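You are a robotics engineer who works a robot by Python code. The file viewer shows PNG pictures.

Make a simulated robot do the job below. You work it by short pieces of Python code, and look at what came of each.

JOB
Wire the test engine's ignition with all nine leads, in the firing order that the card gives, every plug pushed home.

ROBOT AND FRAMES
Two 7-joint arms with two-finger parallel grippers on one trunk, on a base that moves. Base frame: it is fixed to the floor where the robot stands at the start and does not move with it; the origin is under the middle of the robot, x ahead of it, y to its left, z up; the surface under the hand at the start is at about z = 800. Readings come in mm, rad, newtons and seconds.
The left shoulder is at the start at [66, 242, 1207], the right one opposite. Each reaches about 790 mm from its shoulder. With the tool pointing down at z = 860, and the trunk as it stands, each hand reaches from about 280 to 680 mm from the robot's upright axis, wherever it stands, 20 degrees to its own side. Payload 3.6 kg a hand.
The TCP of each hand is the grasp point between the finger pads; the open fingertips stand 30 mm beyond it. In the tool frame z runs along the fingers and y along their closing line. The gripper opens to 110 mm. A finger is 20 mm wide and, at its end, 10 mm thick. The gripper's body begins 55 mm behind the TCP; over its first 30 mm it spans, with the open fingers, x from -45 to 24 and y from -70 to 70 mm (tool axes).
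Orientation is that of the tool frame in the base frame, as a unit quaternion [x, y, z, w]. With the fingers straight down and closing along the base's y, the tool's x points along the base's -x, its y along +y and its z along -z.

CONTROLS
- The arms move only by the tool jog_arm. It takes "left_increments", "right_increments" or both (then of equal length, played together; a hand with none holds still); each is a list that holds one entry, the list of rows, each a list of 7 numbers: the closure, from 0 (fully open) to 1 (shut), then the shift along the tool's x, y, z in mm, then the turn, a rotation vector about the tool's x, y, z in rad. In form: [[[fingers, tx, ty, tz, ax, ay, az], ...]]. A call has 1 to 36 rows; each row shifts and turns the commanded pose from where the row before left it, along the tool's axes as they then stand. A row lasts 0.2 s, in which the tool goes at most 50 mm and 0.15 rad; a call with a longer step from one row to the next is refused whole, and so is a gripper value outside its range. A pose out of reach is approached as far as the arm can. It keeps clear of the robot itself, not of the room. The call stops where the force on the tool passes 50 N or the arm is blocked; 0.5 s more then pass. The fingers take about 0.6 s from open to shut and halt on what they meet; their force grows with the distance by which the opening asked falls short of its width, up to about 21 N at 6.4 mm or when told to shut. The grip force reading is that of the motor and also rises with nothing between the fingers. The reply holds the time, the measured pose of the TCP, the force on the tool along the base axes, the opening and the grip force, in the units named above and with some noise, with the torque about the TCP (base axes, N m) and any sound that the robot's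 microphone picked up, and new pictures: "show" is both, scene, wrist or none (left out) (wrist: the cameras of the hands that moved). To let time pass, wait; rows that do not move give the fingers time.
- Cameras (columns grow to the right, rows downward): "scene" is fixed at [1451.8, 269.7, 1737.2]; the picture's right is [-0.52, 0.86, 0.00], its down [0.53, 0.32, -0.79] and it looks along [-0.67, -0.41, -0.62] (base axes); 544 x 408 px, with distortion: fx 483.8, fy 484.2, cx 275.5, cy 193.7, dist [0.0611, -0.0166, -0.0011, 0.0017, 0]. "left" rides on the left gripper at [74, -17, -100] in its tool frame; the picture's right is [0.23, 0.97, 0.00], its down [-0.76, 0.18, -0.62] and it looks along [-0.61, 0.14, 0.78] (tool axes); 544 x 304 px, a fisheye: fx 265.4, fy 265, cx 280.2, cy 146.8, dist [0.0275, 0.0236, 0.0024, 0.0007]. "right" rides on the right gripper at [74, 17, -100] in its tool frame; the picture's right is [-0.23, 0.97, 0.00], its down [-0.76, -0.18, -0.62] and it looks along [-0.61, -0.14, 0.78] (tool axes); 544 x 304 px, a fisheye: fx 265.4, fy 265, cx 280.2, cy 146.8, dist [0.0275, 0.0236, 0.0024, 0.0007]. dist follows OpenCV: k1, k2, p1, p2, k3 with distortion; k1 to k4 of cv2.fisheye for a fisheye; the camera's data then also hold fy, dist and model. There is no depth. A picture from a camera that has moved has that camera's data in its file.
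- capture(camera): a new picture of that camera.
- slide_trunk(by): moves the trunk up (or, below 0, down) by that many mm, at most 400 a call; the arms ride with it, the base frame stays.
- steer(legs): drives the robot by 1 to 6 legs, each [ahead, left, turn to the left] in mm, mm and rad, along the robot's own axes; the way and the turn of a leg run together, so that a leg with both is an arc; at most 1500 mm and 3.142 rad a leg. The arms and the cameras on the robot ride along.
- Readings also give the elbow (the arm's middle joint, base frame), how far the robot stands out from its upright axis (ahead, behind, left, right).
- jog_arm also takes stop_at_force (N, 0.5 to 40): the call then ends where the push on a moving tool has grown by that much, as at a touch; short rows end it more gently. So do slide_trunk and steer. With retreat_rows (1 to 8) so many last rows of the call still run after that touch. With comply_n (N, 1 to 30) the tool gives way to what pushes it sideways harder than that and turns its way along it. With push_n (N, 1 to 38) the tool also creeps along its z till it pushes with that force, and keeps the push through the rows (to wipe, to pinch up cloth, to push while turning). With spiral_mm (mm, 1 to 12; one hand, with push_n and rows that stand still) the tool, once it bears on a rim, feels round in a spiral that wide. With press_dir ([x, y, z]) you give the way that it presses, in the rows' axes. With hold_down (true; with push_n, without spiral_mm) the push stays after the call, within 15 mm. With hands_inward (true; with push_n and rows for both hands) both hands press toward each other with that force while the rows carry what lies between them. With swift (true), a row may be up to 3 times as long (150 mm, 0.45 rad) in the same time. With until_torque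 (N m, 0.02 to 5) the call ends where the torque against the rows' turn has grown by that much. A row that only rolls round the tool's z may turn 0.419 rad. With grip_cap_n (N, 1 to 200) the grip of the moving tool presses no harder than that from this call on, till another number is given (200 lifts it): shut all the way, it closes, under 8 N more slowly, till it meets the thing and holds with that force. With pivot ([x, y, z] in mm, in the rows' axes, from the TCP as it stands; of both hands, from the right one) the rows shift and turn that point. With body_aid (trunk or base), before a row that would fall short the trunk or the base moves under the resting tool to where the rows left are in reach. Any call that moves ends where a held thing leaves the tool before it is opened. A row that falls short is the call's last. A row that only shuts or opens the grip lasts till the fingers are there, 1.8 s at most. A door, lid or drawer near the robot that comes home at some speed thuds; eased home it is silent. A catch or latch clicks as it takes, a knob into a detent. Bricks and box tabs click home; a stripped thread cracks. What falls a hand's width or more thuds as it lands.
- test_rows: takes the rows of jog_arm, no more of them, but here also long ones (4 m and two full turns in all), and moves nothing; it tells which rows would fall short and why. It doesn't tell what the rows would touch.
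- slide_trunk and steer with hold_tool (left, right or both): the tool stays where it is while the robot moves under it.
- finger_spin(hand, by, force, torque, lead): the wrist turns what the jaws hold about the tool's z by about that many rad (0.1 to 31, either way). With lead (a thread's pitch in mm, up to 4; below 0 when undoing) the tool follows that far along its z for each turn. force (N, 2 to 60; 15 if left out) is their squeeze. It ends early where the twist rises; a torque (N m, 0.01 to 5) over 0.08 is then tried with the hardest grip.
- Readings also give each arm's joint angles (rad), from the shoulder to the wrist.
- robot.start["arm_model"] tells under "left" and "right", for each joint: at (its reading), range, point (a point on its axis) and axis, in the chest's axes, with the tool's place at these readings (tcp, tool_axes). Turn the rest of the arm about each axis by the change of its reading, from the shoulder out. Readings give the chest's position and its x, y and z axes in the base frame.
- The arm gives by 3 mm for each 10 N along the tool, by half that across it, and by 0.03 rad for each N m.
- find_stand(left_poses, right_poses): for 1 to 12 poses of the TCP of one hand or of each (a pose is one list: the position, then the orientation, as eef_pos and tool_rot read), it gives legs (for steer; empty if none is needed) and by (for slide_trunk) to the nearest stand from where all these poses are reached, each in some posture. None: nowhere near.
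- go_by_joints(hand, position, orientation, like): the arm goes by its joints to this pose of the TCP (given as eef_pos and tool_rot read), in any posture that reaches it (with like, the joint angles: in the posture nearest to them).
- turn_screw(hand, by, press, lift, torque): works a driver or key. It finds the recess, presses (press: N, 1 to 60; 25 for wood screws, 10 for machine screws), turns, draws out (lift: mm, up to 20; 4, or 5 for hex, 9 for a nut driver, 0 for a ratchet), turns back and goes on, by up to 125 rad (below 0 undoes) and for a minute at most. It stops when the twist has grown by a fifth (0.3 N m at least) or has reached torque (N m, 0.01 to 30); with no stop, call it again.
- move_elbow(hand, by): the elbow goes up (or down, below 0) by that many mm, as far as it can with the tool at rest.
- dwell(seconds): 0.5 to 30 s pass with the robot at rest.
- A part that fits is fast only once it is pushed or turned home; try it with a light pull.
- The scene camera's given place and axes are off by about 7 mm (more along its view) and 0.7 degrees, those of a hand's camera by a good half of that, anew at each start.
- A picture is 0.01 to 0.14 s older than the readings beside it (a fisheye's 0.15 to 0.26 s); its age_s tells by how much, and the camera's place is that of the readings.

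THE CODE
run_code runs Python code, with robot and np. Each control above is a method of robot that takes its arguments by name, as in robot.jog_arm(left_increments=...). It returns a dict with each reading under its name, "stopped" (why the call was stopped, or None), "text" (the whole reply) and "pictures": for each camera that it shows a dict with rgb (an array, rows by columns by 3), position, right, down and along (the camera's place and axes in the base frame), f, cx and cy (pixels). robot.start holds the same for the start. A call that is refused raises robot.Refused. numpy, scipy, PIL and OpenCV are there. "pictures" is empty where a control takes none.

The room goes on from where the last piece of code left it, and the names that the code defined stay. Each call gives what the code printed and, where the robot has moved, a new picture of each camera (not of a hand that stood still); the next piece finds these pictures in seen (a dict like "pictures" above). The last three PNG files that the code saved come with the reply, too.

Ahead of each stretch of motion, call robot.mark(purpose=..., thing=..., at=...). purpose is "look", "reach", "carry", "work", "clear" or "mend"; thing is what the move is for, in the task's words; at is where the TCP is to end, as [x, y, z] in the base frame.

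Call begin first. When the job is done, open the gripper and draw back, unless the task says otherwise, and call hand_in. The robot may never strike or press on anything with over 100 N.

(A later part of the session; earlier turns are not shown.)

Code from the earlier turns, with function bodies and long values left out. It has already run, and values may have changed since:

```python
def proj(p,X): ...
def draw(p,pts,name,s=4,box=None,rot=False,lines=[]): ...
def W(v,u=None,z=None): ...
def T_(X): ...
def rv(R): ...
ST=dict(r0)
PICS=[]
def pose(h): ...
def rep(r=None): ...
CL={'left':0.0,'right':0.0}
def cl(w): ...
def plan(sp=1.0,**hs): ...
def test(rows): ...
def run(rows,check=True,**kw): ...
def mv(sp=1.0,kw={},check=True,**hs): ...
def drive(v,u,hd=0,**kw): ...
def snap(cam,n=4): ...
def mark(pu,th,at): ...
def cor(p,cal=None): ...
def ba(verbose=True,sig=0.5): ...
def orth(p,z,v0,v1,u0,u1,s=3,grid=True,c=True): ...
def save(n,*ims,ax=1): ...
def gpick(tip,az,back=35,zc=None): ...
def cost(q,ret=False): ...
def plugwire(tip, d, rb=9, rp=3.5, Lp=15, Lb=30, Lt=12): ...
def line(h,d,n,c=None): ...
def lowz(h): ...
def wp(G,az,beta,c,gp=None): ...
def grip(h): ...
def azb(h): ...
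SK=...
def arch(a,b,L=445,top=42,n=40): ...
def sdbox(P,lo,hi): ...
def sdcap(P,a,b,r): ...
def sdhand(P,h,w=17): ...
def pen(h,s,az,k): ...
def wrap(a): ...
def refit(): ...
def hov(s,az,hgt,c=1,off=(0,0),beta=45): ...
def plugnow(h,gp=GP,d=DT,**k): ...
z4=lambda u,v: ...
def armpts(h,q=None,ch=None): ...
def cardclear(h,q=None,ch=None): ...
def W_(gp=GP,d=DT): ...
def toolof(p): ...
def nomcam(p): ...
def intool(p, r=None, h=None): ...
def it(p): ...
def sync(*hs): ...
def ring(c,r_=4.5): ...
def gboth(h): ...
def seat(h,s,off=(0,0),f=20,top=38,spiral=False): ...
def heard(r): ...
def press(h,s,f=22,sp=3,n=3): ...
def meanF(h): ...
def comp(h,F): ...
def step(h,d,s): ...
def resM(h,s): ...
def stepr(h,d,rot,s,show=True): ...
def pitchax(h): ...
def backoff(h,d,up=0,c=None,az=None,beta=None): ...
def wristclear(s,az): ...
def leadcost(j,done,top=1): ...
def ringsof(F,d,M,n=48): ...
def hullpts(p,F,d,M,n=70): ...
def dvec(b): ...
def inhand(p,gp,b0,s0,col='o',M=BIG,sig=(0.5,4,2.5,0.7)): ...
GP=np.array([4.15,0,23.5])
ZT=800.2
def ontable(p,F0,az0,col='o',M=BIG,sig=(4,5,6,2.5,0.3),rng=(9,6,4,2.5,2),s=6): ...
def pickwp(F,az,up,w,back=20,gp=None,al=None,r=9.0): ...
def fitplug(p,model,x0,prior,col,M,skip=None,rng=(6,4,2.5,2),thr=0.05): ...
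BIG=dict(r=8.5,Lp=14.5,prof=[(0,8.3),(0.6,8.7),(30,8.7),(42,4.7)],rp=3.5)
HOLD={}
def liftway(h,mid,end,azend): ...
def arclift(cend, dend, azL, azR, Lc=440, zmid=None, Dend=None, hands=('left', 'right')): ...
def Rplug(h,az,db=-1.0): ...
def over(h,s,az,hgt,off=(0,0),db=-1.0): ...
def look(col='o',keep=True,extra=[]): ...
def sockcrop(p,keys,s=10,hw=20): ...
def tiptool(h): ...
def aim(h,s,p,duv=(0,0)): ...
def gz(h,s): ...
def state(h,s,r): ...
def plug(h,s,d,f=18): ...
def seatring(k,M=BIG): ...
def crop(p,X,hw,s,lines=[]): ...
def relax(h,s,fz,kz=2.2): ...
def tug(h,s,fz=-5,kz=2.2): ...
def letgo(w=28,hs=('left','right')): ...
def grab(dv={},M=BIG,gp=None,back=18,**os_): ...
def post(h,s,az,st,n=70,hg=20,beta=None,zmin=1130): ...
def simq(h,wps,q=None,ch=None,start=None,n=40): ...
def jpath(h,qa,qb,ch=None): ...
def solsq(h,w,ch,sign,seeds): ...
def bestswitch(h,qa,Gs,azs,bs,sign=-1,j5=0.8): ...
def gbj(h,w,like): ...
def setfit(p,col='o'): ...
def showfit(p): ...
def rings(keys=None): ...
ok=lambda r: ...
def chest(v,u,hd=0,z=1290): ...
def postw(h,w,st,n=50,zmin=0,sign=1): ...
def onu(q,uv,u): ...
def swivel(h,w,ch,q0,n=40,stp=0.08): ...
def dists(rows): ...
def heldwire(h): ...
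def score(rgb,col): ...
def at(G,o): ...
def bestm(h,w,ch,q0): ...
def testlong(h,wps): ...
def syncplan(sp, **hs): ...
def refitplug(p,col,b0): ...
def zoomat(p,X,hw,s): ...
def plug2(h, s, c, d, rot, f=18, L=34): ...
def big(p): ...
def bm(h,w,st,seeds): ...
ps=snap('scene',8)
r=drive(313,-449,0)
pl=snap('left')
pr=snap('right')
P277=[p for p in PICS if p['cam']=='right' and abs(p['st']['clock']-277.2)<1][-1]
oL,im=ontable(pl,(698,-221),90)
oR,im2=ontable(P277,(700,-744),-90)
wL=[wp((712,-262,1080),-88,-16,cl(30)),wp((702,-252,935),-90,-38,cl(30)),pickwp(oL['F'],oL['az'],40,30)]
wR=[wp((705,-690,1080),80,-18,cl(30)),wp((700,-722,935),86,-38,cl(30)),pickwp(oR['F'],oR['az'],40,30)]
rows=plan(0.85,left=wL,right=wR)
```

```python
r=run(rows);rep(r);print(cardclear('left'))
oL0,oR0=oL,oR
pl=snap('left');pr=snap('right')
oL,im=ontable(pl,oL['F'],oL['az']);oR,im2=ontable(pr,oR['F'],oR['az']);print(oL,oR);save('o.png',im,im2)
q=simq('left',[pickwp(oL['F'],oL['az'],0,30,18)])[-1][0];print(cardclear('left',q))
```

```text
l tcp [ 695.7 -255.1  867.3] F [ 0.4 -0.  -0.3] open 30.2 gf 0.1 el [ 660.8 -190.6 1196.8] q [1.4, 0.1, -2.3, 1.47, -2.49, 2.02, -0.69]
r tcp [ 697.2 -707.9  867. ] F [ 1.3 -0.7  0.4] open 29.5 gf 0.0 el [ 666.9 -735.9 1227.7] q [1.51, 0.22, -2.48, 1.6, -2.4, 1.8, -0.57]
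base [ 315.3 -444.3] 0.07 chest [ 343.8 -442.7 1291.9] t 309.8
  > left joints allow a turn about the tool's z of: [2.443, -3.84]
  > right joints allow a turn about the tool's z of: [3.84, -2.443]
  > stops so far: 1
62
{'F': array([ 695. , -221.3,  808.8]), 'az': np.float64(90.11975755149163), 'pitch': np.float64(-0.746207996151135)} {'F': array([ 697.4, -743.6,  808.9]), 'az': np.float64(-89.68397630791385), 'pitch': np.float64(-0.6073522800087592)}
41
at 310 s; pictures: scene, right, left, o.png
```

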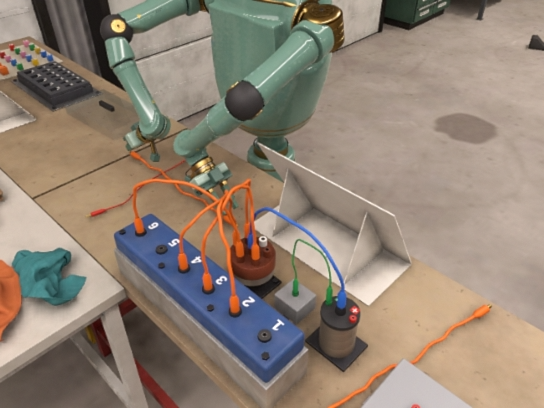

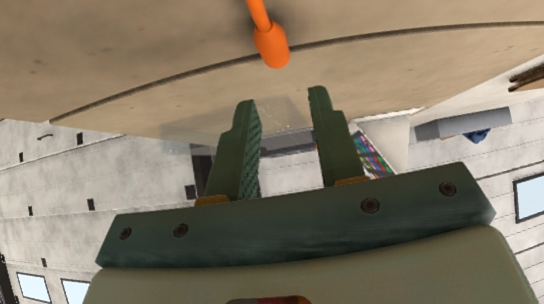

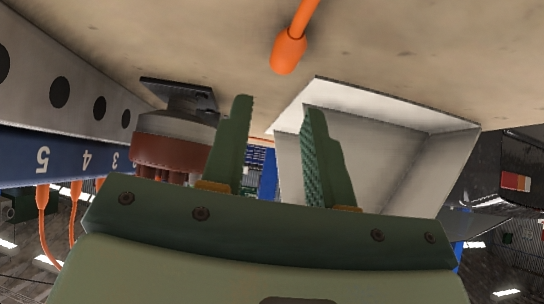

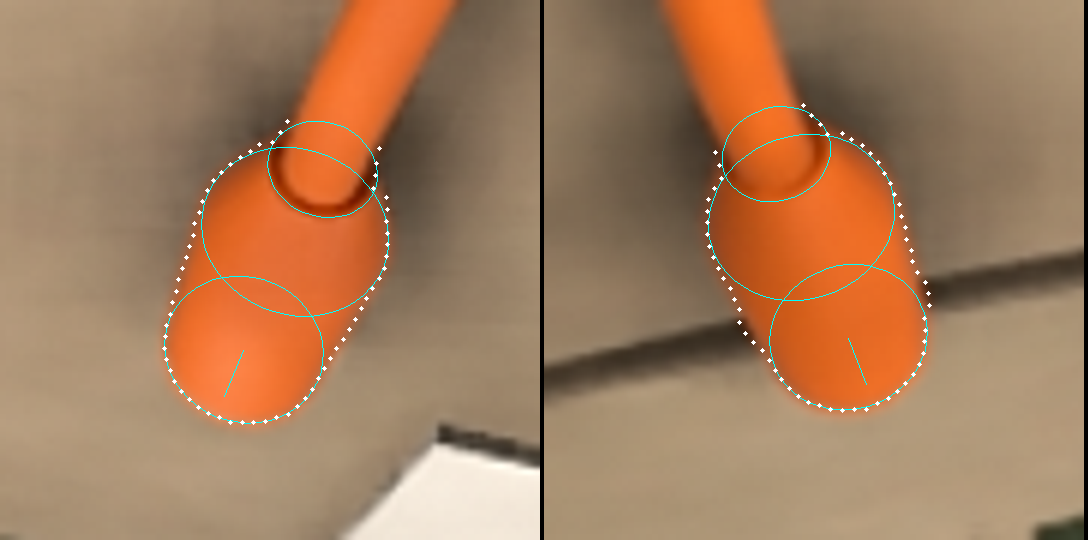

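```python
r=grab(left=oL,right=oR);rep(r);print(cardclear('left'))
for u in(80,130,180):
    print(u,'R',bestm('right',wp(SK['T1']+[0,0,20],-62,42,1),chest(318,u,0,1290),[1.8,.1,-2.25,1.7,-2.6,1.8,2.0]))
    print(u,'L',bestm('left',wp(SK['C1']+[0,0,20],-55,42,1),chest(318,u,0,1290),[1.4,.4,-1.5,1.,-1.5,1.1,-1.2]))
gl,gr=grip('left'),grip('right');(aL,bL),(aR,bR)=azb('left'),azb('right')
wL=[wp(gl+[0,-3,21],aL,-40,1),wp((705,-265,868),-89,-23,1),wp((740,-305,930),-86,0,1),wp((800,-345,1050),-75,28,1),wp((858,-380,1160),-62,42,1),wp((875,-390,1218),-55,42,1)]
wR=[wp(gr+[0,2,21],aR,-40,1),wp((700,-724,868),86,-23,1),wp((712,-712,930),72,0,1),wp((730,-640,1050),35,28,1),wp((735,-565,1160),-15,42,1),wp((735,-548,1218),-62,42,1)]
for h,w in(('left',wL),('right',wR)):
    for q,e in simq(h,w,n=7): pt,t=armpts(h,q);print('  ',np.round(q,2).tolist(),round(e,1),pt[3],pt[5],cardclear(h,q))
rows=syncplan(0.9,left=wL,right=wR);print(len(rows['left']),test(rows),dists(rows))
```

```text
left low 800.4 Fz -0.5
right low 802.3 Fz -0.3
left G [ 695.3 -236.3  809.1] low 800.3 s 17.1 open 16.5 F [ 1.4 -0.4  2.4]
right G [ 697.4 -723.4  808.8] low 800.0 s 22.2 open 16.6 F [-0.2 -0.7  3.7]
l tcp [ 695.4 -251.1  827.8] F [ 1.4 -0.4  2.4] open 16.5 gf 21.6 el [ 648.8 -204.9 1167.9] q [1.3, 0.06, -2.32, 1.31, -2.5, 1.96, -0.7]
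r tcp [ 697.4 -708.6  827.5] F [-0.2 -0.7  3.7] open 16.6 gf 21.3 el [ 658.4 -722.4 1194.1] q [1.4, 0.18, -2.48, 1.44, -2.4, 1.75, -0.58]
base [ 315.3 -444.3] 0.07 chest [ 343.6 -442.4 1291.9] t 311.7
  > left joints allow a turn about the tool's z of: [2.443, -3.84]
  > right joints allow a turn about the tool's z of: [3.84, -2.443]
  > stops so far: 1
41
80 R (np.float64(0.34), [1.63, -0.02, -2.22, 1.58, -2.52, 1.95, 2.15], array([ 675.4, -130.6, 1268.6]), 26)
80 L (np.float64(0.87), [1.32, 0.47, -1.55, 1.05, -1.57, 0.77, -0.79], array([ 641.4,  436.4, 1197.2]), 170)
130 R (np.float64(0.3), [1.66, 0.11, -2.26, 1.71, -2.56, 1.92, 2.18], array([ 677.1, -124.1, 1277.1]), 26)
130 L (np.float64(0.76), [1.34, 0.36, -1.58, 1.02, -1.62, 0.73, -0.66], array([ 652.6,  454.8, 1197.8]), 181)
180 R (np.float64(0.25), [1.69, 0.25, -2.3, 1.81, -2.61, 1.87, 2.2], array([ 672.6, -116.7, 1285.2]), 26)
180 L (np.float64(0.64), [1.33, 0.24, -1.57, 0.94, -1.7, 0.73, -0.58], array([ 659.8,  466.9, 1194.3]), 187)
   [1.3, 0.06, -2.32, 1.31, -2.5, 1.96, -0.7] 0.0 [ 650.7 -201.7 1166.8] [ 696.1 -392.9  954.2] 41
   [1.42, 0.32, -2.14, 1.66, -2.48, 1.8, -0.61] 0.0 [ 656.  -125.2 1209.3] [ 700.6 -355.3 1039.3] 49
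   [1.45, 0.51, -1.94, 1.79, -2.38, 1.64, -0.64] 0.0 [ 641.6  -72.7 1226. ] [ 720.8 -324.  1106.1] 71
   [1.44, 0.65, -1.72, 1.82, -2.21, 1.48, -0.68] 0.0 [ 622.7  -35.4 1232.3] [ 747.  -287.8 1164.1] 102
   [1.41, 0.74, -1.5, 1.83, -2.03, 1.35, -0.66] 0.3 [ 606.9  -11.6 1236.3] [ 766.9 -252.4 1221.2] 120
   [1.44, 0.71, -1.32, 1.77, -1.96, 1.27, -0.51] 0.2 [ 613.5  -17.4 1247.5] [ 785.2 -247.5 1285.3] 131
   [1.6, 0.62, -1.25, 1.69, -2.03, 1.34, -0.26] 0.2 [ 633.5  -42.6 1289.5] [ 791.  -270.5 1373.9] 173
   [1.4, 0.19, -2.48, 1.45, -2.4, 1.75, -0.58] 0.0 [ 658.3 -724.1 1193.8] [ 697.2 -566.8  954. ] 344
   [1.63, 0.71, -2.25, 1.89, -2.31, 1.44, -0.55] 0.2 [ 614.2 -870.  1269.4] [ 708.5 -663.6 1089.8] 431
   [1.68, 1.06, -2.02, 2.08, -2.15, 1.25, -0.35] 0.0 [ 539.4 -942.8 1284.7] [ 695.9 -725.7 1174.6] 488
   [1.68, 1.14, -1.83, 2.35, -2.36, 1.19, 0.4] 0.2 [ 519.9 -955.2 1289.7] [ 644.9 -699.6 1236.7] 462
   [1.82, 0.75, -1.75, 2.46, -2.75, 1.84, 1.11] 0.0 [ 607.3 -876.1 1330.3] [ 602.9 -589.2 1292.8] 390
   [2.0, 0.36, -1.72, 2.23, -2.74, 2.37, 1.42] 0.1 [ 647.7 -767.5 1391.4] [ 606.8 -486.4 1336.5] 342
   [2.1, 0.15, -1.77, 1.84, -2.61, 2.67, 1.51] 0.0 [ 645.2 -703.1 1425.7] [ 666.4 -419.2 1373.9] 331
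29 every row is in reach [486, 483, 476, 466, 453, 438, 424, 410, 398, 383, 366, 347, 329, 311, 296, 282, 267, 253, 241, 232, 225, 221, 218, 216, 214, 212, 211, 211, 211]
at 312 s; pictures: scene, right, left
```

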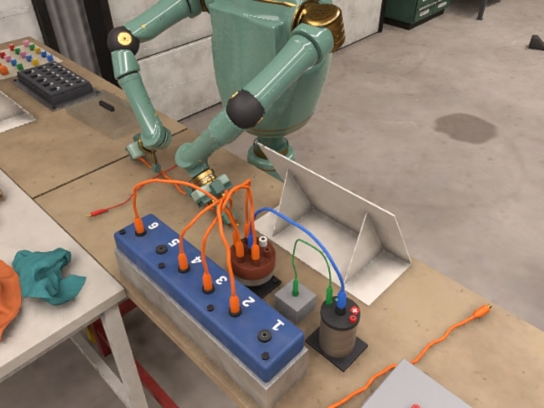

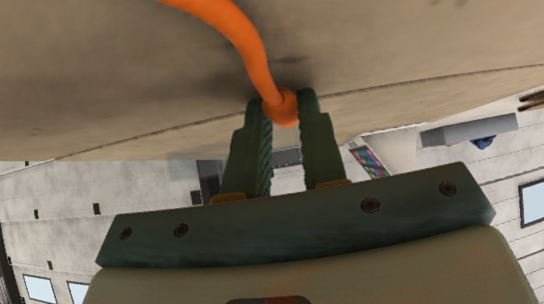

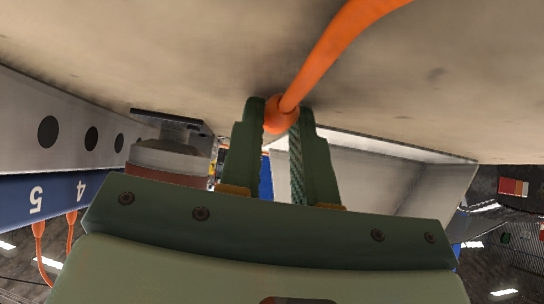

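```python
wR[-1]=wp((735,-548,1218),-50,42,1);wR[-2]=wp((735,-565,1160),-10,42,1)
rows=syncplan(0.9,left=wL,right=wR)
mark('carry','orange lead for cylinder 1',wp(SK['T1']+[0,0,20],-62,42,1)[0])
r=run(rows);rep(r);look()
```

```text
STOPPED: stopped in row 9 (left hand): the held thing left the tool; the commanded pose is now the measured one
l tcp [ 732.  -297.2  938.1] F [-0.3  1.  -0.5] open 0.2 gf 15.2 el [ 633.6  -59.1 1226.6] q [1.44, 0.56, -1.84, 1.8, -2.34, 1.6, -0.67]
r tcp [ 709.7 -717.   936.7] F [-0.2 -0.1 -1. ] open 0.0 gf 15.2 el [ 578.3 -911.1 1274.2] q [1.65, 0.88, -2.14, 1.94, -2.2, 1.34, -0.56]
base [ 315.3 -444.3] 0.07 chest [ 344.4 -444.2 1292.4] t 313.9
  > left joints allow a turn about the tool's z of: [2.618, -4.014]
  > right joints allow a turn about the tool's z of: [4.014, -2.618]
  > heard: thud
  > stops so far: 1
  > stopped in row 9 (left hand): the held thing left the tool; the commanded pose is now the measured one
left e,tilt,s,y [0.2, 0.6, 13.5, 0.0] table pitch -0.0 e by height 0.4
Traceback (most recent call last):
  File "code61", line 5, in look
    p=snap(h);H=HOLD[h];o,im=inhand(p,H['gp'],B0,H['s']-(3.5 if h=='left' else 1),col,H['M'],sig=(1.5,4,1.5,0.7));ims.append(im)
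                             ~~~~~~^^^^^^^^^^^^^^^^^^^^^^^^^^^^^^^^^^^^^^^^^^^^^^^^^^^^^^^^^^^^^^^^^^^^^^^^^^^^^^
  File "code50", line 44, in inhand
    x,E=fitplug(q,model,[0,0,s0,0],np.array(sig),col,M,skip);F,d=model(x)
        ~~~~~~~^^^^^^^^^^^^^^^^^^^^^^^^^^^^^^^^^^^^^^^^^^^^^
  File "code52", line 15, in fitplug
    x=least_squares(f,x,x_scale=prior).x
      ~~~~~~~~~~~~~^^^^^^^^^^^^^^^^^^^
  File "code52", line 13, in f
    H=ConvexHull(proj(p,np.concatenate(ringsof(*model(x),M))));e=(E@H.equations[:,:2].T+H.equations[:,2]).max(1)/max(0.6,w/4)
                                                                  ~^~~~~~~~~~~~~~~~~~~~
ValueError: matmul: Input operand 1 has a mismatch in its core dimension 0, with gufunc signature (n?,k),(k,m?)->(n?,m?) (size 2 is different from 0)
at 314 s; pictures: scene, right, left
```

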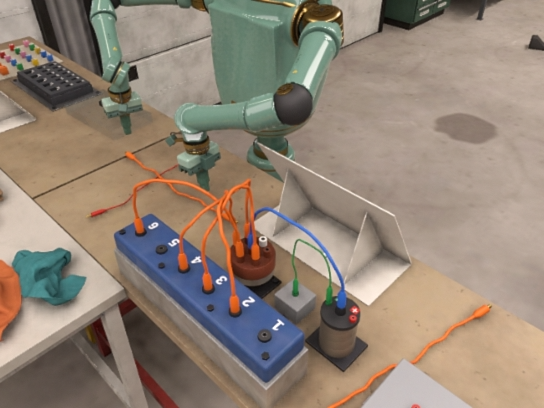

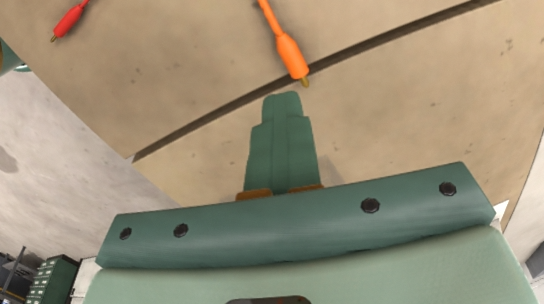

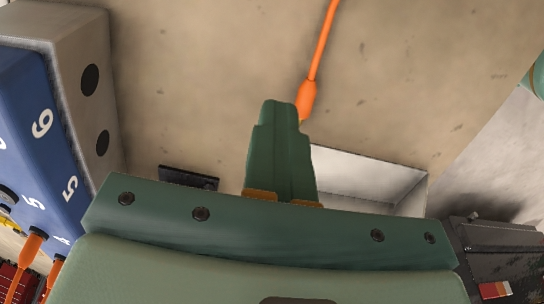

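```python
HOLD.clear()
pl=snap('left');pr=snap('right');ps=snap('scene')
save('o.png',orth(pl,808,640,760,-380,-190,3.5),orth(pr,808,640,760,-820,-630,3.5))
save('o2.png',orth(ps,805,560,820,-800,-190,2.2))
```

```text
at 314 s; pictures: o.png, o2.png
```

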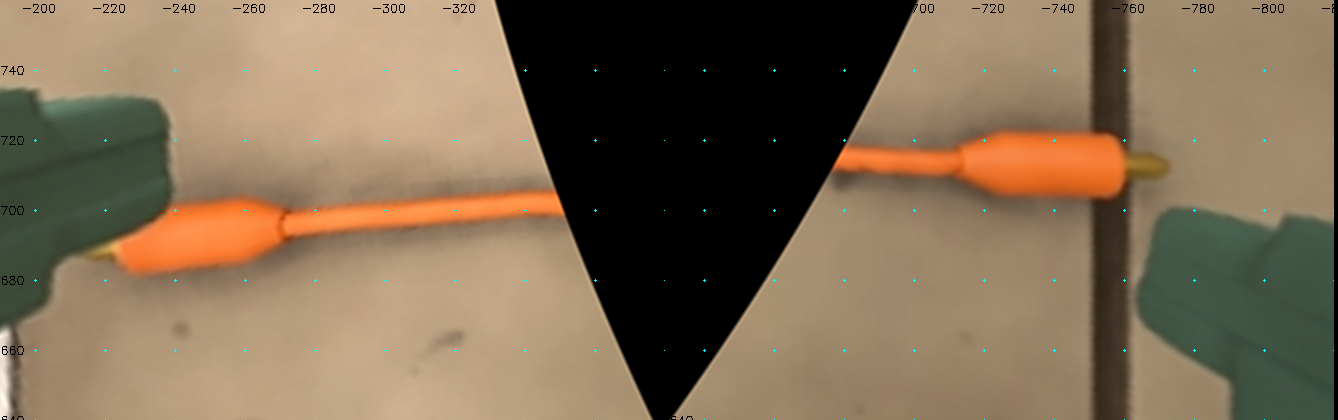

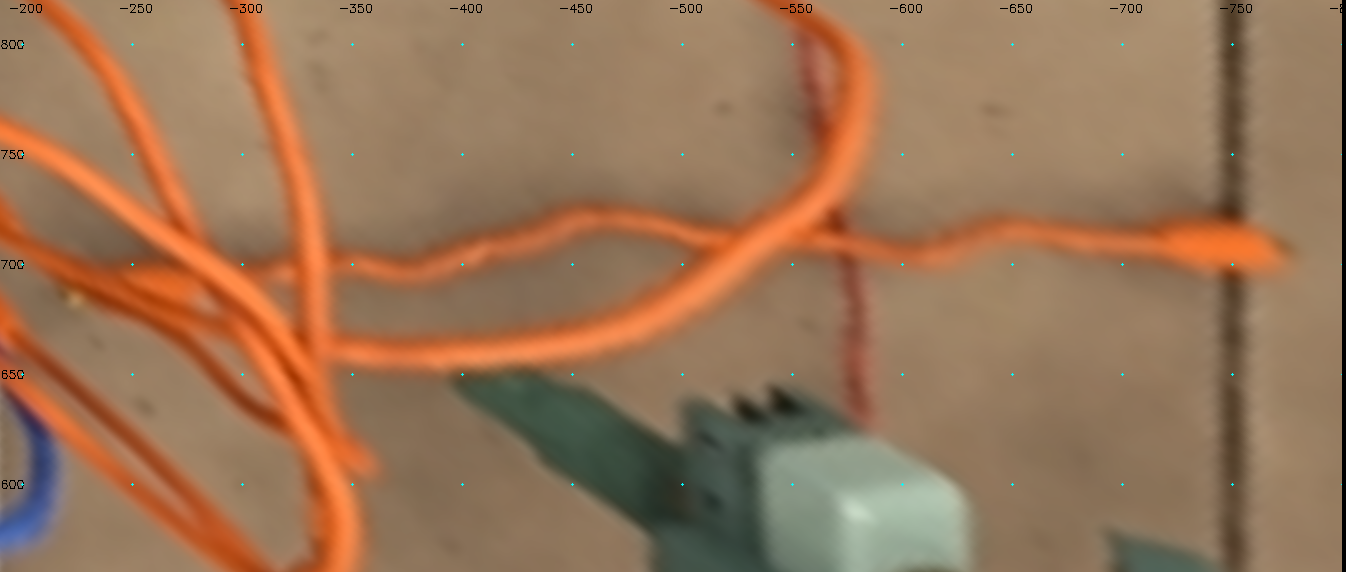

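```python
oL,im=ontable(pl,(690.5,-229),96,rng=(4,3,2));oR,im2=ontable(pr,(713,-756),-91,rng=(4,3,2));print(oL,oR)
oL['F'][:2]=[690.5,-229];oL['az']=96;oRt=oR
mark('mend','orange lead for cylinder 1, dropped',pickwp(oR['F'],oR['az'],0,30)[0])
r=mv(0.85,left=[pickwp(oL['F'],oL['az'],36,30)],right=[pickwp(oR['F'],oR['az'],36,30)]);rep(r);print(cardclear('left'))
pl=snap('left');pr=snap('right')
oL,im=ontable(pl,oL['F'],oL['az']);oR,im2=ontable(pr,oR['F'],oR['az']);print(oL,oR);save('o.png',im,im2)
```

```text
{'F': array([ 691.1, -230.6,  808.7]), 'az': np.float64(96.64352485141484), 'pitch': np.float64(-0.34524340354030614)} {'F': array([ 714. , -756.3,  808.8]), 'az': np.float64(-88.45351084255921), 'pitch': np.float64(-0.2007377904972453)}
l tcp [ 692.3 -263.3  863.2] F [-0.4  0.9 -0.2] open 30.0 gf 0.1 el [ 658.9 -204.2 1192.1] q [1.38, 0.07, -2.29, 1.38, -2.41, 2.03, -0.67]
r tcp [ 712.7 -721.2  864.3] F [-0.8  0.2  0.3] open 30.0 gf 0.1 el [ 666.6 -739.2 1228.8] q [1.51, 0.23, -2.5, 1.55, -2.39, 1.76, -0.62]
base [ 315.3 -444.3] 0.07 chest [ 343.6 -442.9 1291.6] t 316.6
  > left joints allow a turn about the tool's z of: [2.443, -3.84]
  > right joints allow a turn about the tool's z of: [3.84, -2.443]
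  > stops so far: 1
66
{'F': array([ 688.7, -231.8,  808.8]), 'az': np.float64(96.0503805296914), 'pitch': np.float64(-0.8063858186085181)} {'F': array([ 711.7, -748.4,  808.6]), 'az': np.float64(-91.26529099452925), 'pitch': np.float64(0.48414742470549765)}
at 317 s; pictures: scene, right, left, o.png
```

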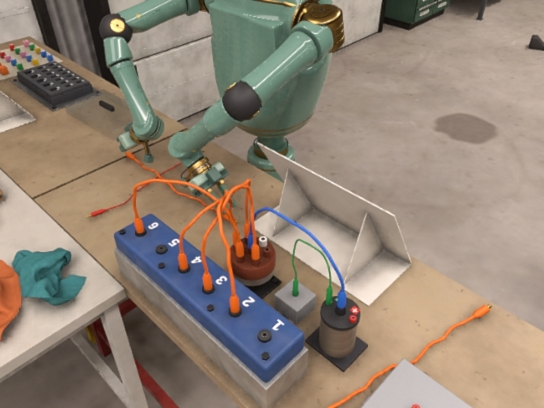

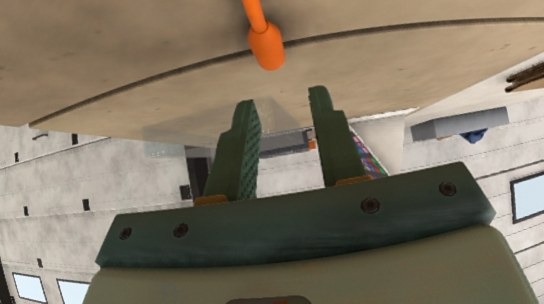

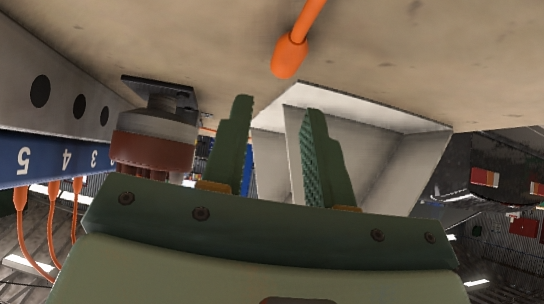

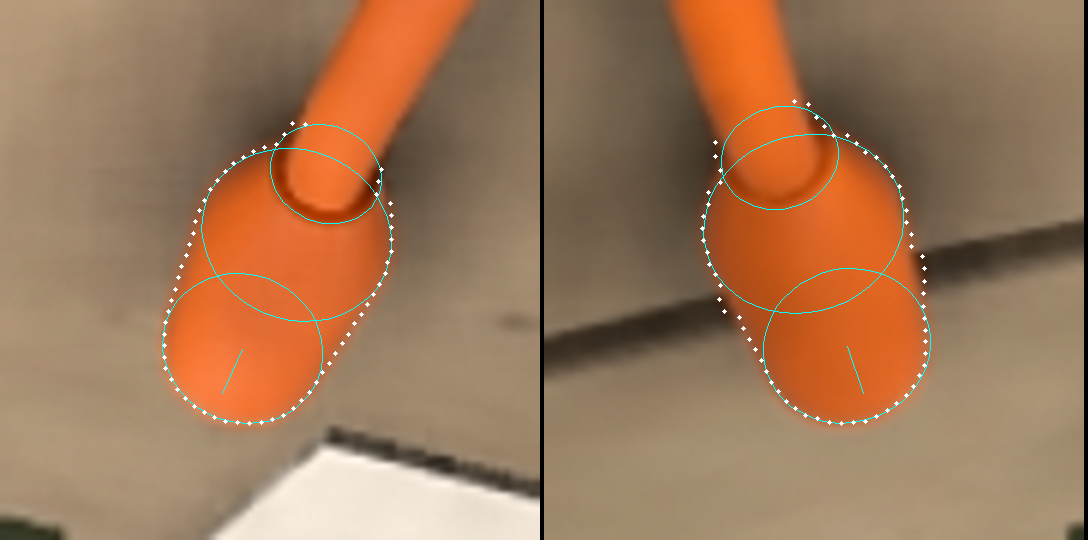

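```python
def grab2(M=BIG,back=19,**os_):
    tg={h:pickwp(o['F'][:2],o['az'],-0.6,30,back,r=M['r']+0.2) for h,o in os_.items()}
    tg={h:(t[0],t[1],CL[h]) for h,t in tg.items()}
    r=run(plan(0.5,**{h:[t] for h,t in tg.items()}))
    for i in range(4):
        fz={h:ST[h+'_wrist_force'][2] for h in os_};print({h:(round(lowz(h),1),fz[h]) for h in os_})
        for h in os_:
            if fz[h]>2.5 and lowz(h)>803: raise RuntimeError('blocked above the bench')
        need=[h for h in os_ if fz[h]<2.2]
        if not need: break
        r=run({h:line(h,[0,0,-max(1.2,lowz(h)-799.8)],1)+line(h,[0,0,0],1) for h in need},False)
    r=run({h:line(h,[0,0,0],3,1.0) for h in os_},False)
    for h,o in os_.items():
        g=grip(h);a=np.radians(o['az']);s=(o['F']-g)[:2]@[np.cos(a),np.sin(a)]
        HOLD[h]=dict(s=s+2,pitch=o['pitch']+0.7,gp=GP.copy(),M=M,e=g[2]-ZT-M['r'])
        print(h,'G',g,'low',round(lowz(h),1),'s',round(s+2,1),'open',ST[h+'_opening'],'F',T_(ST[h+'_wrist_force']))
    return r
oR['F'][:2]=[712.5,-754];oR['az']=-90;oL['F'][:2]=[689.5,-231]
r=grab2(left=oL,right=oR);rep(r)
pl=snap('left');pr=snap('right')
def nomfit(p):
    q=it(p);H=HOLD[p['cam']];c=proj(q,GP);box=(int(c[0])-40,int(c[1])-45,int(c[0])+40,int(c[1])+35)
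    return draw(q,[],None,7,box,False,[np.r_[r_,r_[:1]] for r_ in ringsof(GP+dvec(42)*(H['s']-2),dvec(42),H['M'])[1:]])
save('o.png',nomfit(pl),nomfit(pr))
```

```text
{'left': (np.float64(801.8), 0.3), 'right': (np.float64(800.7), 3.1)}
{'left': (np.float64(800.7), 6.4), 'right': (np.float64(800.6), 2.6)}
left G [ 691.9 -249.7  807.4] low 798.6 s 20.9 open 16.4 F [-0.5 -0.2  5.5]
right G [ 712.1 -736.   809.3] low 800.5 s 20.0 open 16.5 F [-0.2 -0.7  1.4]
l tcp [ 693.6 -264.3  826.2] F [-0.5 -0.2  5.5] open 16.4 gf 20.6 el [ 649.4 -214.3 1165.9] q [1.28, 0.03, -2.3, 1.22, -2.42, 1.97, -0.69]
r tcp [ 712.  -721.3  828.1] F [-0.2 -0.7  1.4] open 16.5 gf 20.9 el [ 657.2 -731.9 1195.6] q [1.4, 0.22, -2.47, 1.41, -2.41, 1.74, -0.62]
base [ 315.3 -444.3] 0.07 chest [ 343.5 -444.  1292.2] t 319.0
  > left joints allow a turn about the tool's z of: [2.443, -3.84]
  > right joints allow a turn about the tool's z of: [3.84, -2.443]
  > stops so far: 1
at 319 s; pictures: scene, right, left, o.png
```

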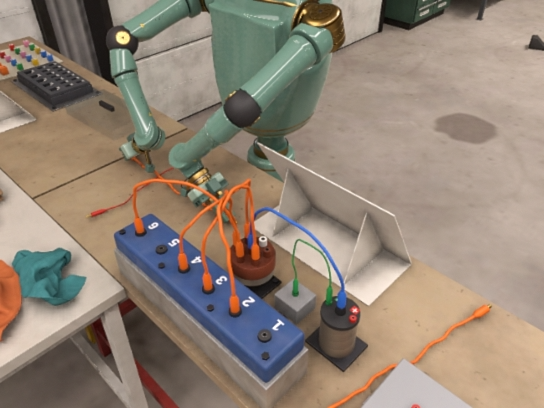

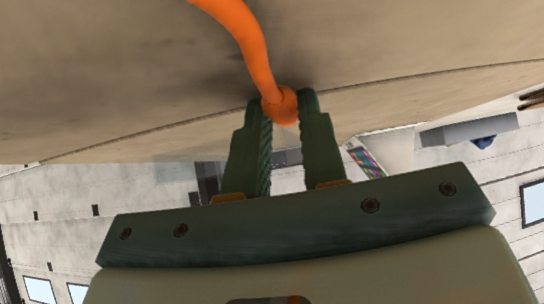

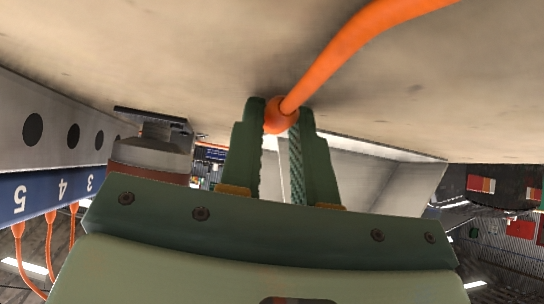

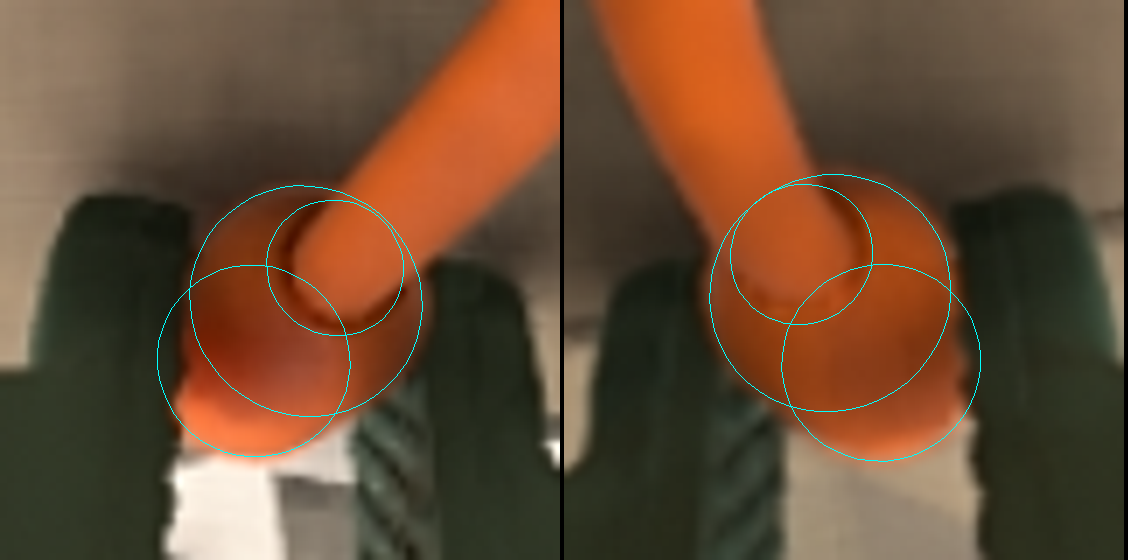

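```python
def rowsfrom(h,wps):
    p,R=pose(h);rows=[]
    for w in wps: rows.append([float(w[2])]+list(map(float,R.T@(w[0]-p)))+list(map(float,rv(R.T@w[1]))));p,R=w[0],w[1]
    return rows
def bow(Lc,ths=(2,5,9,13.5,18,23,28,33,38,43,47,50),fl=0.5,shift=(0,0),zx=20):
    gl,gr=grip('left'),grip('right');(aL,bL),(aR,bR)=azb('left'),azb('right');e=(gr-gl)*[1,1,0];e/=np.linalg.norm(e);out={'left':[],'right':[]}
    for th in ths:
        t=np.radians(th);sh=Lc*(1-np.sin(t)/t)+44*(1-np.cos(t));f=th/ths[-1]
        up=np.array([shift[0]*f*f,shift[1]*f*f,3+36*np.sin(t)+zx*f*f])
        out['left'].append(wp(gl+e*sh*fl+up,aL,bL+th,1));out['right'].append(wp(gr-e*sh*(1-fl)+up,aR,bR+th,1))
    return {h:rowsfrom(h,w) for h,w in out.items()}
rows=bow(443,fl=0.75,shift=(15,0));print(dists(rows))
mark('carry','orange lead for cylinder 1',wp(SK['T1']+[0,0,20],-62,42,1)[0])
r=run(rows);rep(r);print(cardclear('left'))
for h in('left','right'): print(np.round(T_(ST[h+'_moment']),3).tolist())
look()
```

```text
[487, 486, 484, 481, 477, 471, 464, 456, 446, 434, 425, 417]
l tcp [ 709.7 -297.8  882.2] F [-0.2  0.8  0.3] open 16.4 gf 21.0 el [ 613.4  -41.2 1188.9] q [1.28, 0.62, -1.83, 1.81, -2.39, 1.38, -0.55]
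r tcp [ 727.1 -722.9  881.6] F [-0.1 -0.4 -0.4] open 16.5 gf 20.8 el [ 578.7 -910.2 1244. ] q [1.49, 0.87, -2.1, 1.76, -2.09, 1.1, -0.9]
base [ 315.3 -444.3] 0.07 chest [ 342.1 -442.7 1291. ] t 321.9
  > left joints allow a turn about the tool's z of: [2.793, -4.014]
  > right joints allow a turn about the tool's z of: [4.538, -2.269]
  > stops so far: 1
24
[-0.002, 0.01, 0.0]
[-0.007, 0.029, 0.02]
left e,tilt,s,y [-0.3, -0.2, 17.2, 0.1] table pitch -0.1 e by height -1.3
right e,tilt,s,y [0.4, 0.1, 17.8, -0.3] table pitch 1.2 e by height 0.6
at 322 s; pictures: scene, right, left, o.png
```

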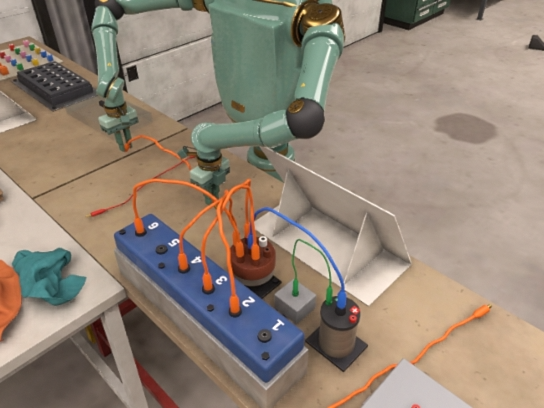

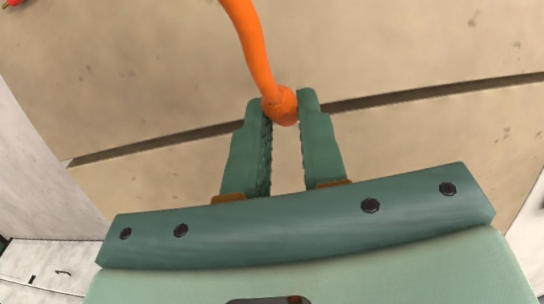

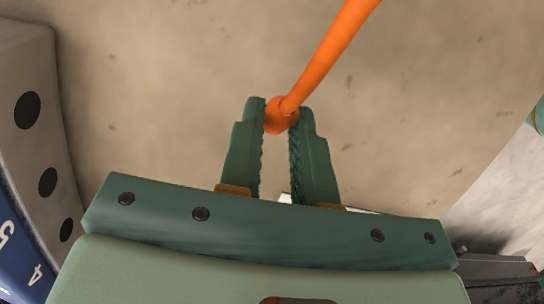

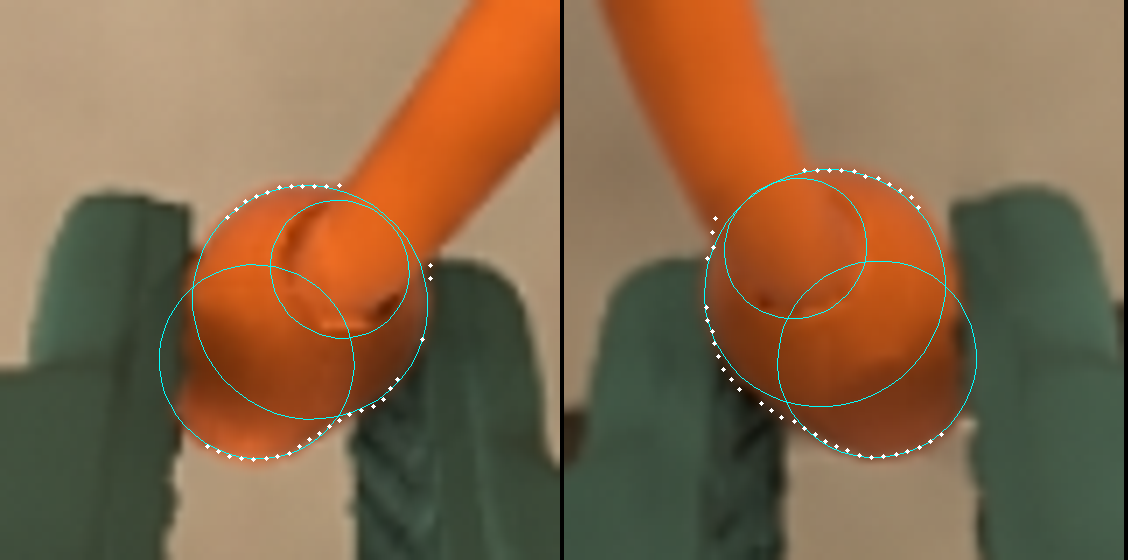

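```python
wL=[wp((740,-322,960),-84,10,1),wp((800,-350,1070),-75,28,1),wp((858,-380,1165),-62,42,1),wp((875,-390,1218),-55,42,1)]
wR=[wp((728,-712,960),78,10,1),wp((732,-655,1070),42,28,1),wp((735,-590,1165),-6,42,1),wp((735,-555,1218),-50,42,1)]
for h,w in(('left',wL),('right',wR)):
    for q,e in simq(h,w,n=9): pt,t=armpts(h,q);print('  ',np.round(q,2).tolist(),round(e,1),pt[3],pt[5],cardclear(h,q))
rows=syncplan(0.75,left=wL,right=wR);print(len(rows['left']),test(rows),dists(rows))
```

```text
[1.28, 0.62, -1.83, 1.8, -2.38, 1.38, -0.56] 0.0 [ 611.5  -42.8 1186.7] [ 708.4 -290.4 1072.1] 25
   [1.35, 0.66, -1.77, 1.86, -2.29, 1.4, -0.6] 0.0 [ 612.5  -31.9 1208.9] [ 719.1 -285.7 1119.1] 59
   [1.42, 0.68, -1.7, 1.88, -2.19, 1.43, -0.65] 0.0 [ 614.1  -26.  1228.7] [ 733.4 -281.6 1163.6] 95
   [1.44, 0.72, -1.6, 1.88, -2.1, 1.4, -0.66] 0.0 [ 609.6  -16.5 1239.2] [ 747.3 -268.7 1202.8] 122
   [1.45, 0.74, -1.5, 1.84, -2.0, 1.37, -0.66] 0.0 [ 607.7  -12.2 1245.7] [ 763.6 -256.  1237.1] 130
   [1.47, 0.73, -1.41, 1.8, -1.94, 1.33, -0.61] 0.0 [ 609.   -12.9 1250.8] [ 776.4 -248.5 1268.3] 135
   [1.48, 0.71, -1.33, 1.76, -1.94, 1.28, -0.51] 0.0 [ 614.4  -19.2 1255.8] [ 785.8 -249.  1296.4] 139
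   [1.51, 0.68, -1.28, 1.73, -1.96, 1.25, -0.39] 0.0 [ 620.8  -27.1 1264.4] [ 790.  -253.6 1326.9] 148
   [1.62, 0.62, -1.27, 1.68, -2.01, 1.33, -0.26] 0.0 [ 632.   -42.9 1292.2] [ 791.2 -270.5 1373.9] 175
   [1.49, 0.87, -2.11, 1.75, -2.09, 1.1, -0.9] 0.0 [ 577.2 -906.4 1242.7] [ 728.8 -729.  1071.6] 498
   [1.68, 1.08, -2.0, 1.97, -1.96, 1.21, -0.79] 0.3 [ 531.7 -947.1 1284.1] [ 717.3 -753.6 1175.3] 514
   [1.73, 1.18, -1.9, 2.14, -2.0, 1.18, -0.4] 0.1 [ 505.2 -962.6 1292.8] [ 688.5 -749.3 1224.5] 510
   [1.75, 1.21, -1.82, 2.3, -2.15, 1.16, 0.11] 0.0 [ 499.5 -965.3 1297. ] [ 656.1 -725.5 1255.6] 490
   [1.8, 1.1, -1.77, 2.44, -2.46, 1.38, 0.64] 0.0 [ 528.7 -948.2 1311.3] [ 622.9 -675.8 1285.4] 457
   [1.89, 0.87, -1.75, 2.49, -2.68, 1.74, 1.04] 0.0 [ 580.1 -903.1 1339.2] [ 598.9 -616.  1308.7] 420
   [1.98, 0.61, -1.73, 2.42, -2.74, 2.1, 1.29] 0.0 [ 620.4 -837.9 1376.3] [ 592.2 -553.7 1329.7] 385
   [2.06, 0.39, -1.72, 2.22, -2.67, 2.35, 1.41] 0.0 [ 637.  -776.4 1407.1] [ 609.8 -493.2 1354. ] 359
   [2.12, 0.23, -1.75, 1.98, -2.6, 2.54, 1.48] 0.2 [ 639.6 -727.9 1427.2] [ 641.1 -443.5 1373.9] 343
27 every row is in reach [413, 407, 398, 390, 381, 370, 358, 345, 331, 319, 308, 298, 288, 279, 270, 262, 254, 248, 242, 238, 234, 230, 226, 223, 220, 217, 216]
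at 322 s; pictures: scene
```

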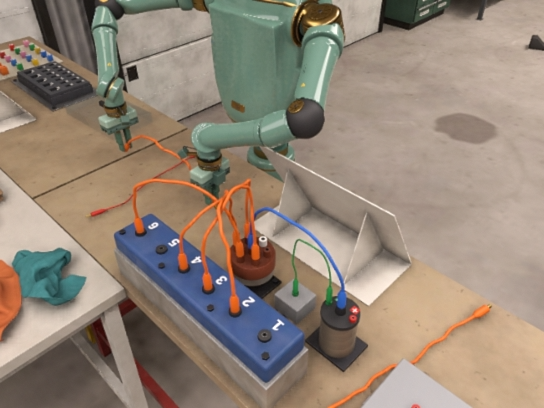

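```python
r=run(rows);rep(r)
if not r['stopped']: look()
```

```text
l tcp [ 865.  -373.6 1232. ] F [ 0.5  0.2 -0.8] open 16.4 gf 20.7 el [ 631.7  -40.7 1294.1] q [1.61, 0.62, -1.26, 1.69, -2.01, 1.34, -0.26]
r tcp [ 722.9 -540.4 1232.5] F [ 0.   0.  -1.2] open 16.5 gf 20.9 el [ 625.4 -722.6 1455.7] q [2.23, 0.21, -1.85, 1.98, -2.37, 2.32, 1.65]
base [ 315.3 -444.3] 0.07 chest [ 342.4 -442.3 1290.7] t 327.8
  > left joints allow a turn about the tool's z of: [2.793, -3.665]
  > right joints allow a turn about the tool's z of: [1.571, -4.887]
  > stops so far: 1
left e,tilt,s,y [-0.3, -0.1, 17.4, -0.1] table pitch -0.1 e by height -1.3
right e,tilt,s,y [0.4, -0.3, 18.3, -0.1] table pitch 1.2 e by height 0.6
at 328 s; pictures: scene, right, left, o.png
```

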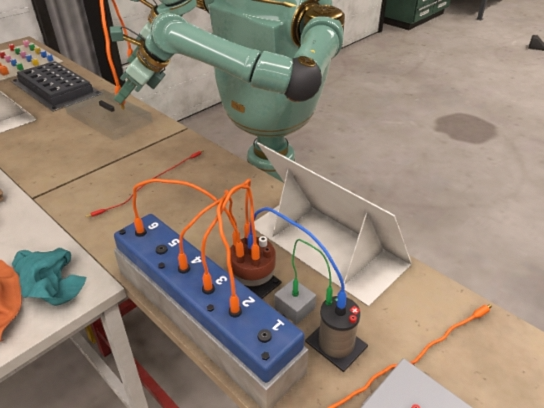

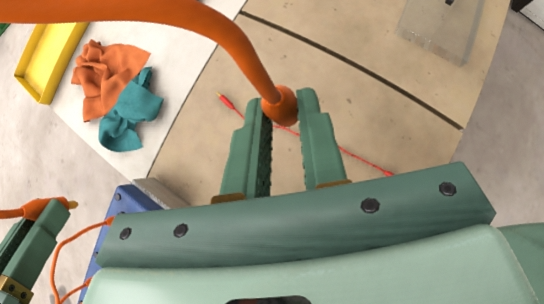

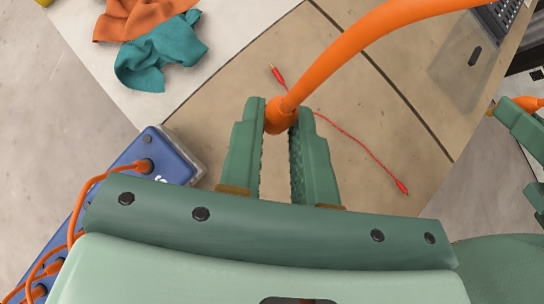

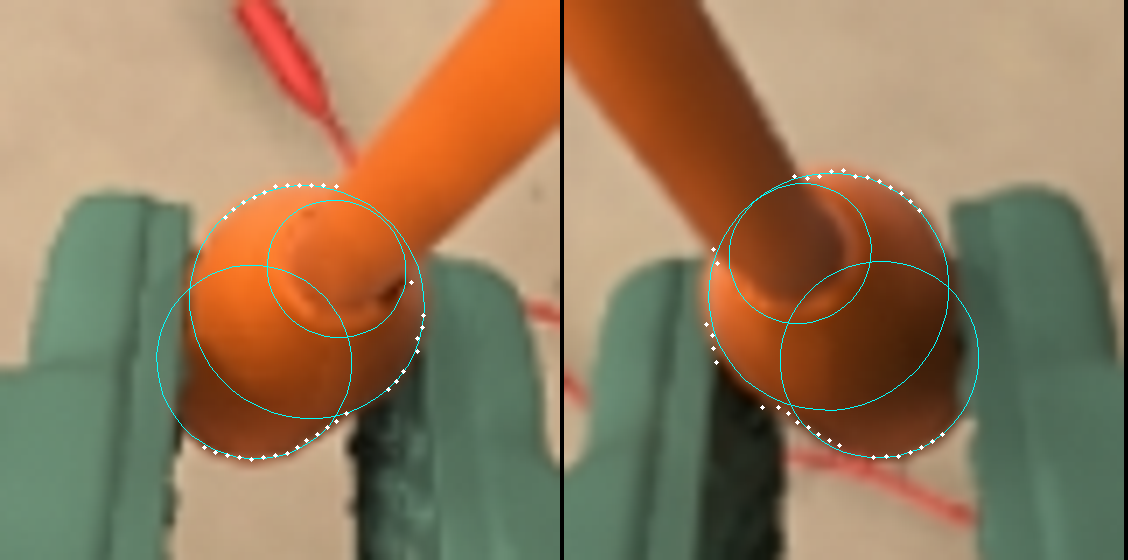

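```python
r=drive(318,85,0);rep(r)
oL_=over('left','C1',-58,36);oR_=over('right','T1',-63,32)
wL=[at((935,172,1190),oL_),at((965,182,1085),oL_),oL_]
wR=[at((742,-18,1165),oR_),at((750,-20,1050),oR_),oR_]
for h,w,f in(('left',wL,over('left','C1',-58,-15)),('right',wR,over('right','T1',-63,-15))):
    for q,e in simq(h,w+[f],n=7): pt,t=armpts(h,q);print('  ',np.round(q,2).tolist(),round(e,1),pt[3],pt[5],cardclear(h,q))
rows=syncplan(0.6,left=wL,right=wR);print(len(rows['left']),test(rows),dists(rows));print(testlong('right',wR+[over('right','T1',-63,-20)]))
```

```text
l tcp [ 866.2  150.  1233.7] F [ 0.7  1.  -0.2] open 16.4 gf 21.1 el [ 639.2  480.6 1292.1] q [1.61, 0.62, -1.26, 1.7, -2.01, 1.34, -0.26]
r tcp [ 726.3  -17.5 1234.2] F [ 0.1  1.  -1.6] open 16.5 gf 21.5 el [ 629.6 -198.  1458.2] q [2.23, 0.21, -1.85, 1.99, -2.37, 2.32, 1.65]
base [318.6  79.7] -0.16 chest [ 345.9   81.4 1291.4] t 331.8
  > stops so far: 1
   [1.61, 0.62, -1.26, 1.69, -2.01, 1.34, -0.26] 0.0 [ 635.9  482.2 1291.8] [ 793.7  254.1 1375.1] 257
   [1.59, 0.6, -1.27, 1.48, -1.91, 1.33, -0.52] 0.1 [ 638.9  476.9 1286.1] [ 842.8  285.1 1360.2] 252
   [1.55, 0.57, -1.28, 1.35, -1.87, 1.29, -0.65] 0.0 [ 643.   468.3 1272.5] [ 869.1  297.  1330.2] 242
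   [1.46, 0.55, -1.29, 1.27, -1.86, 1.21, -0.71] 0.1 [ 643.8  461.1 1246.6] [ 883.6  301.9 1278.2] 226
   [1.37, 0.52, -1.29, 1.19, -1.85, 1.12, -0.77] 0.1 [ 642.9  452.2 1220.7] [ 891.3  303.5 1225.7] 208
   [1.28, 0.48, -1.28, 1.1, -1.84, 1.04, -0.83] 0.1 [ 640.6  440.9 1196. ] [ 894.8  304.  1174.9] 184
   [1.2, 0.43, -1.27, 1.0, -1.81, 0.97, -0.92] 0.1 [ 636.9  426.7 1171.7] [ 894.7  304.  1124. ] 159
   [2.23, 0.21, -1.85, 1.98, -2.37, 2.31, 1.65] 0.0 [ 628.1 -198.1 1455.4] [ 644.9   79.6 1375.8] 226
   [2.13, 0.13, -1.88, 1.87, -2.38, 2.35, 1.75] 0.0 [ 645.  -172.3 1429.4] [ 666.8  102.9 1342.6] 196
   [2.02, 0.1, -1.92, 1.82, -2.42, 2.34, 1.85] 0.0 [ 659.  -163.2 1397.3] [ 679.2  108.7 1300.2] 158
   [1.9, 0.08, -1.97, 1.81, -2.49, 2.28, 1.93] 0.0 [ 670.1 -158.8 1359.8] [ 682.1  107.9 1248.1] 111
   [1.78, 0.07, -2.02, 1.75, -2.56, 2.22, 1.98] 0.0 [ 676.2 -155.  1321.9] [ 687.6  105.6 1196.6] 71
   [1.67, 0.07, -2.07, 1.67, -2.62, 2.14, 2.01] 0.0 [ 677.8 -155.9 1286. ] [ 699.8   97.3 1147.7] 49
   [1.55, 0.04, -2.11, 1.58, -2.67, 2.07, 2.05] 0.0 [ 674.7 -148.4 1247.8] [ 699.9   97.2 1097. ] 31
12 every row is in reach [222, 239, 259, 273, 281, 288, 293, 297, 298, 298, 298, 298]
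every row is in reach
at 332 s; pictures: scene, right, left
```

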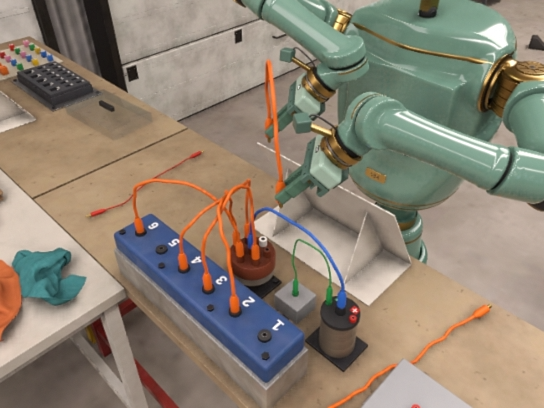

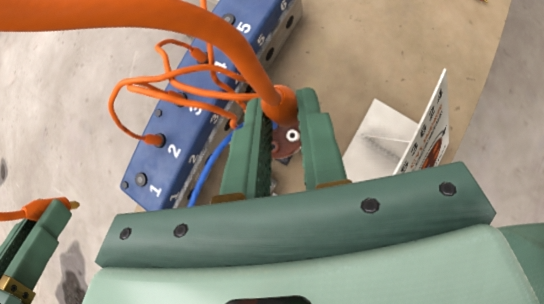

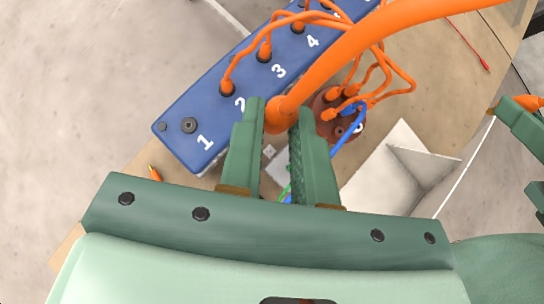

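```python
mark('carry','orange lead for cylinder 1',oR_[0])
r=run(syncplan(0.5,left=wL,right=wR));rep(r);print(cardclear('right'))
pl=snap('left',6);pr=snap('right',6);ps=snap('scene',8)
save('o.png',np.concatenate([sockcrop(pl,['C1']),sockcrop(pr,['T1','T2'])],1),np.concatenate([showfit(pl),showfit(pr),crop(ps,SK['T1']+[0,0,35],25,8,heldwire('right')+rings(['T1']))],1),ax=0)
```

```text
l tcp [ 961.8  197.2 1029.6] F [-0.1 -0.4  0.2] open 16.4 gf 21.0 el [ 642.2  439.1 1196.6] q [1.28, 0.48, -1.28, 1.11, -1.84, 1.04, -0.83]
r tcp [756.8 -13.6 999.8] F [-0.2 -0.   0.1] open 16.5 gf 21.4 el [ 679.9 -153.  1289.8] q [1.69, 0.05, -2.11, 1.67, -2.57, 2.09, 2.06]
base [318.6  79.5] -0.16 chest [ 347.3   80.8 1291.5] t 335.2
  > left joints allow a turn about the tool's z of: [2.094, -4.189]
  > right joints allow a turn about the tool's z of: [1.047, -5.411]
  > stops so far: 1
46
at 335 s; pictures: scene, right, left, o.png
```

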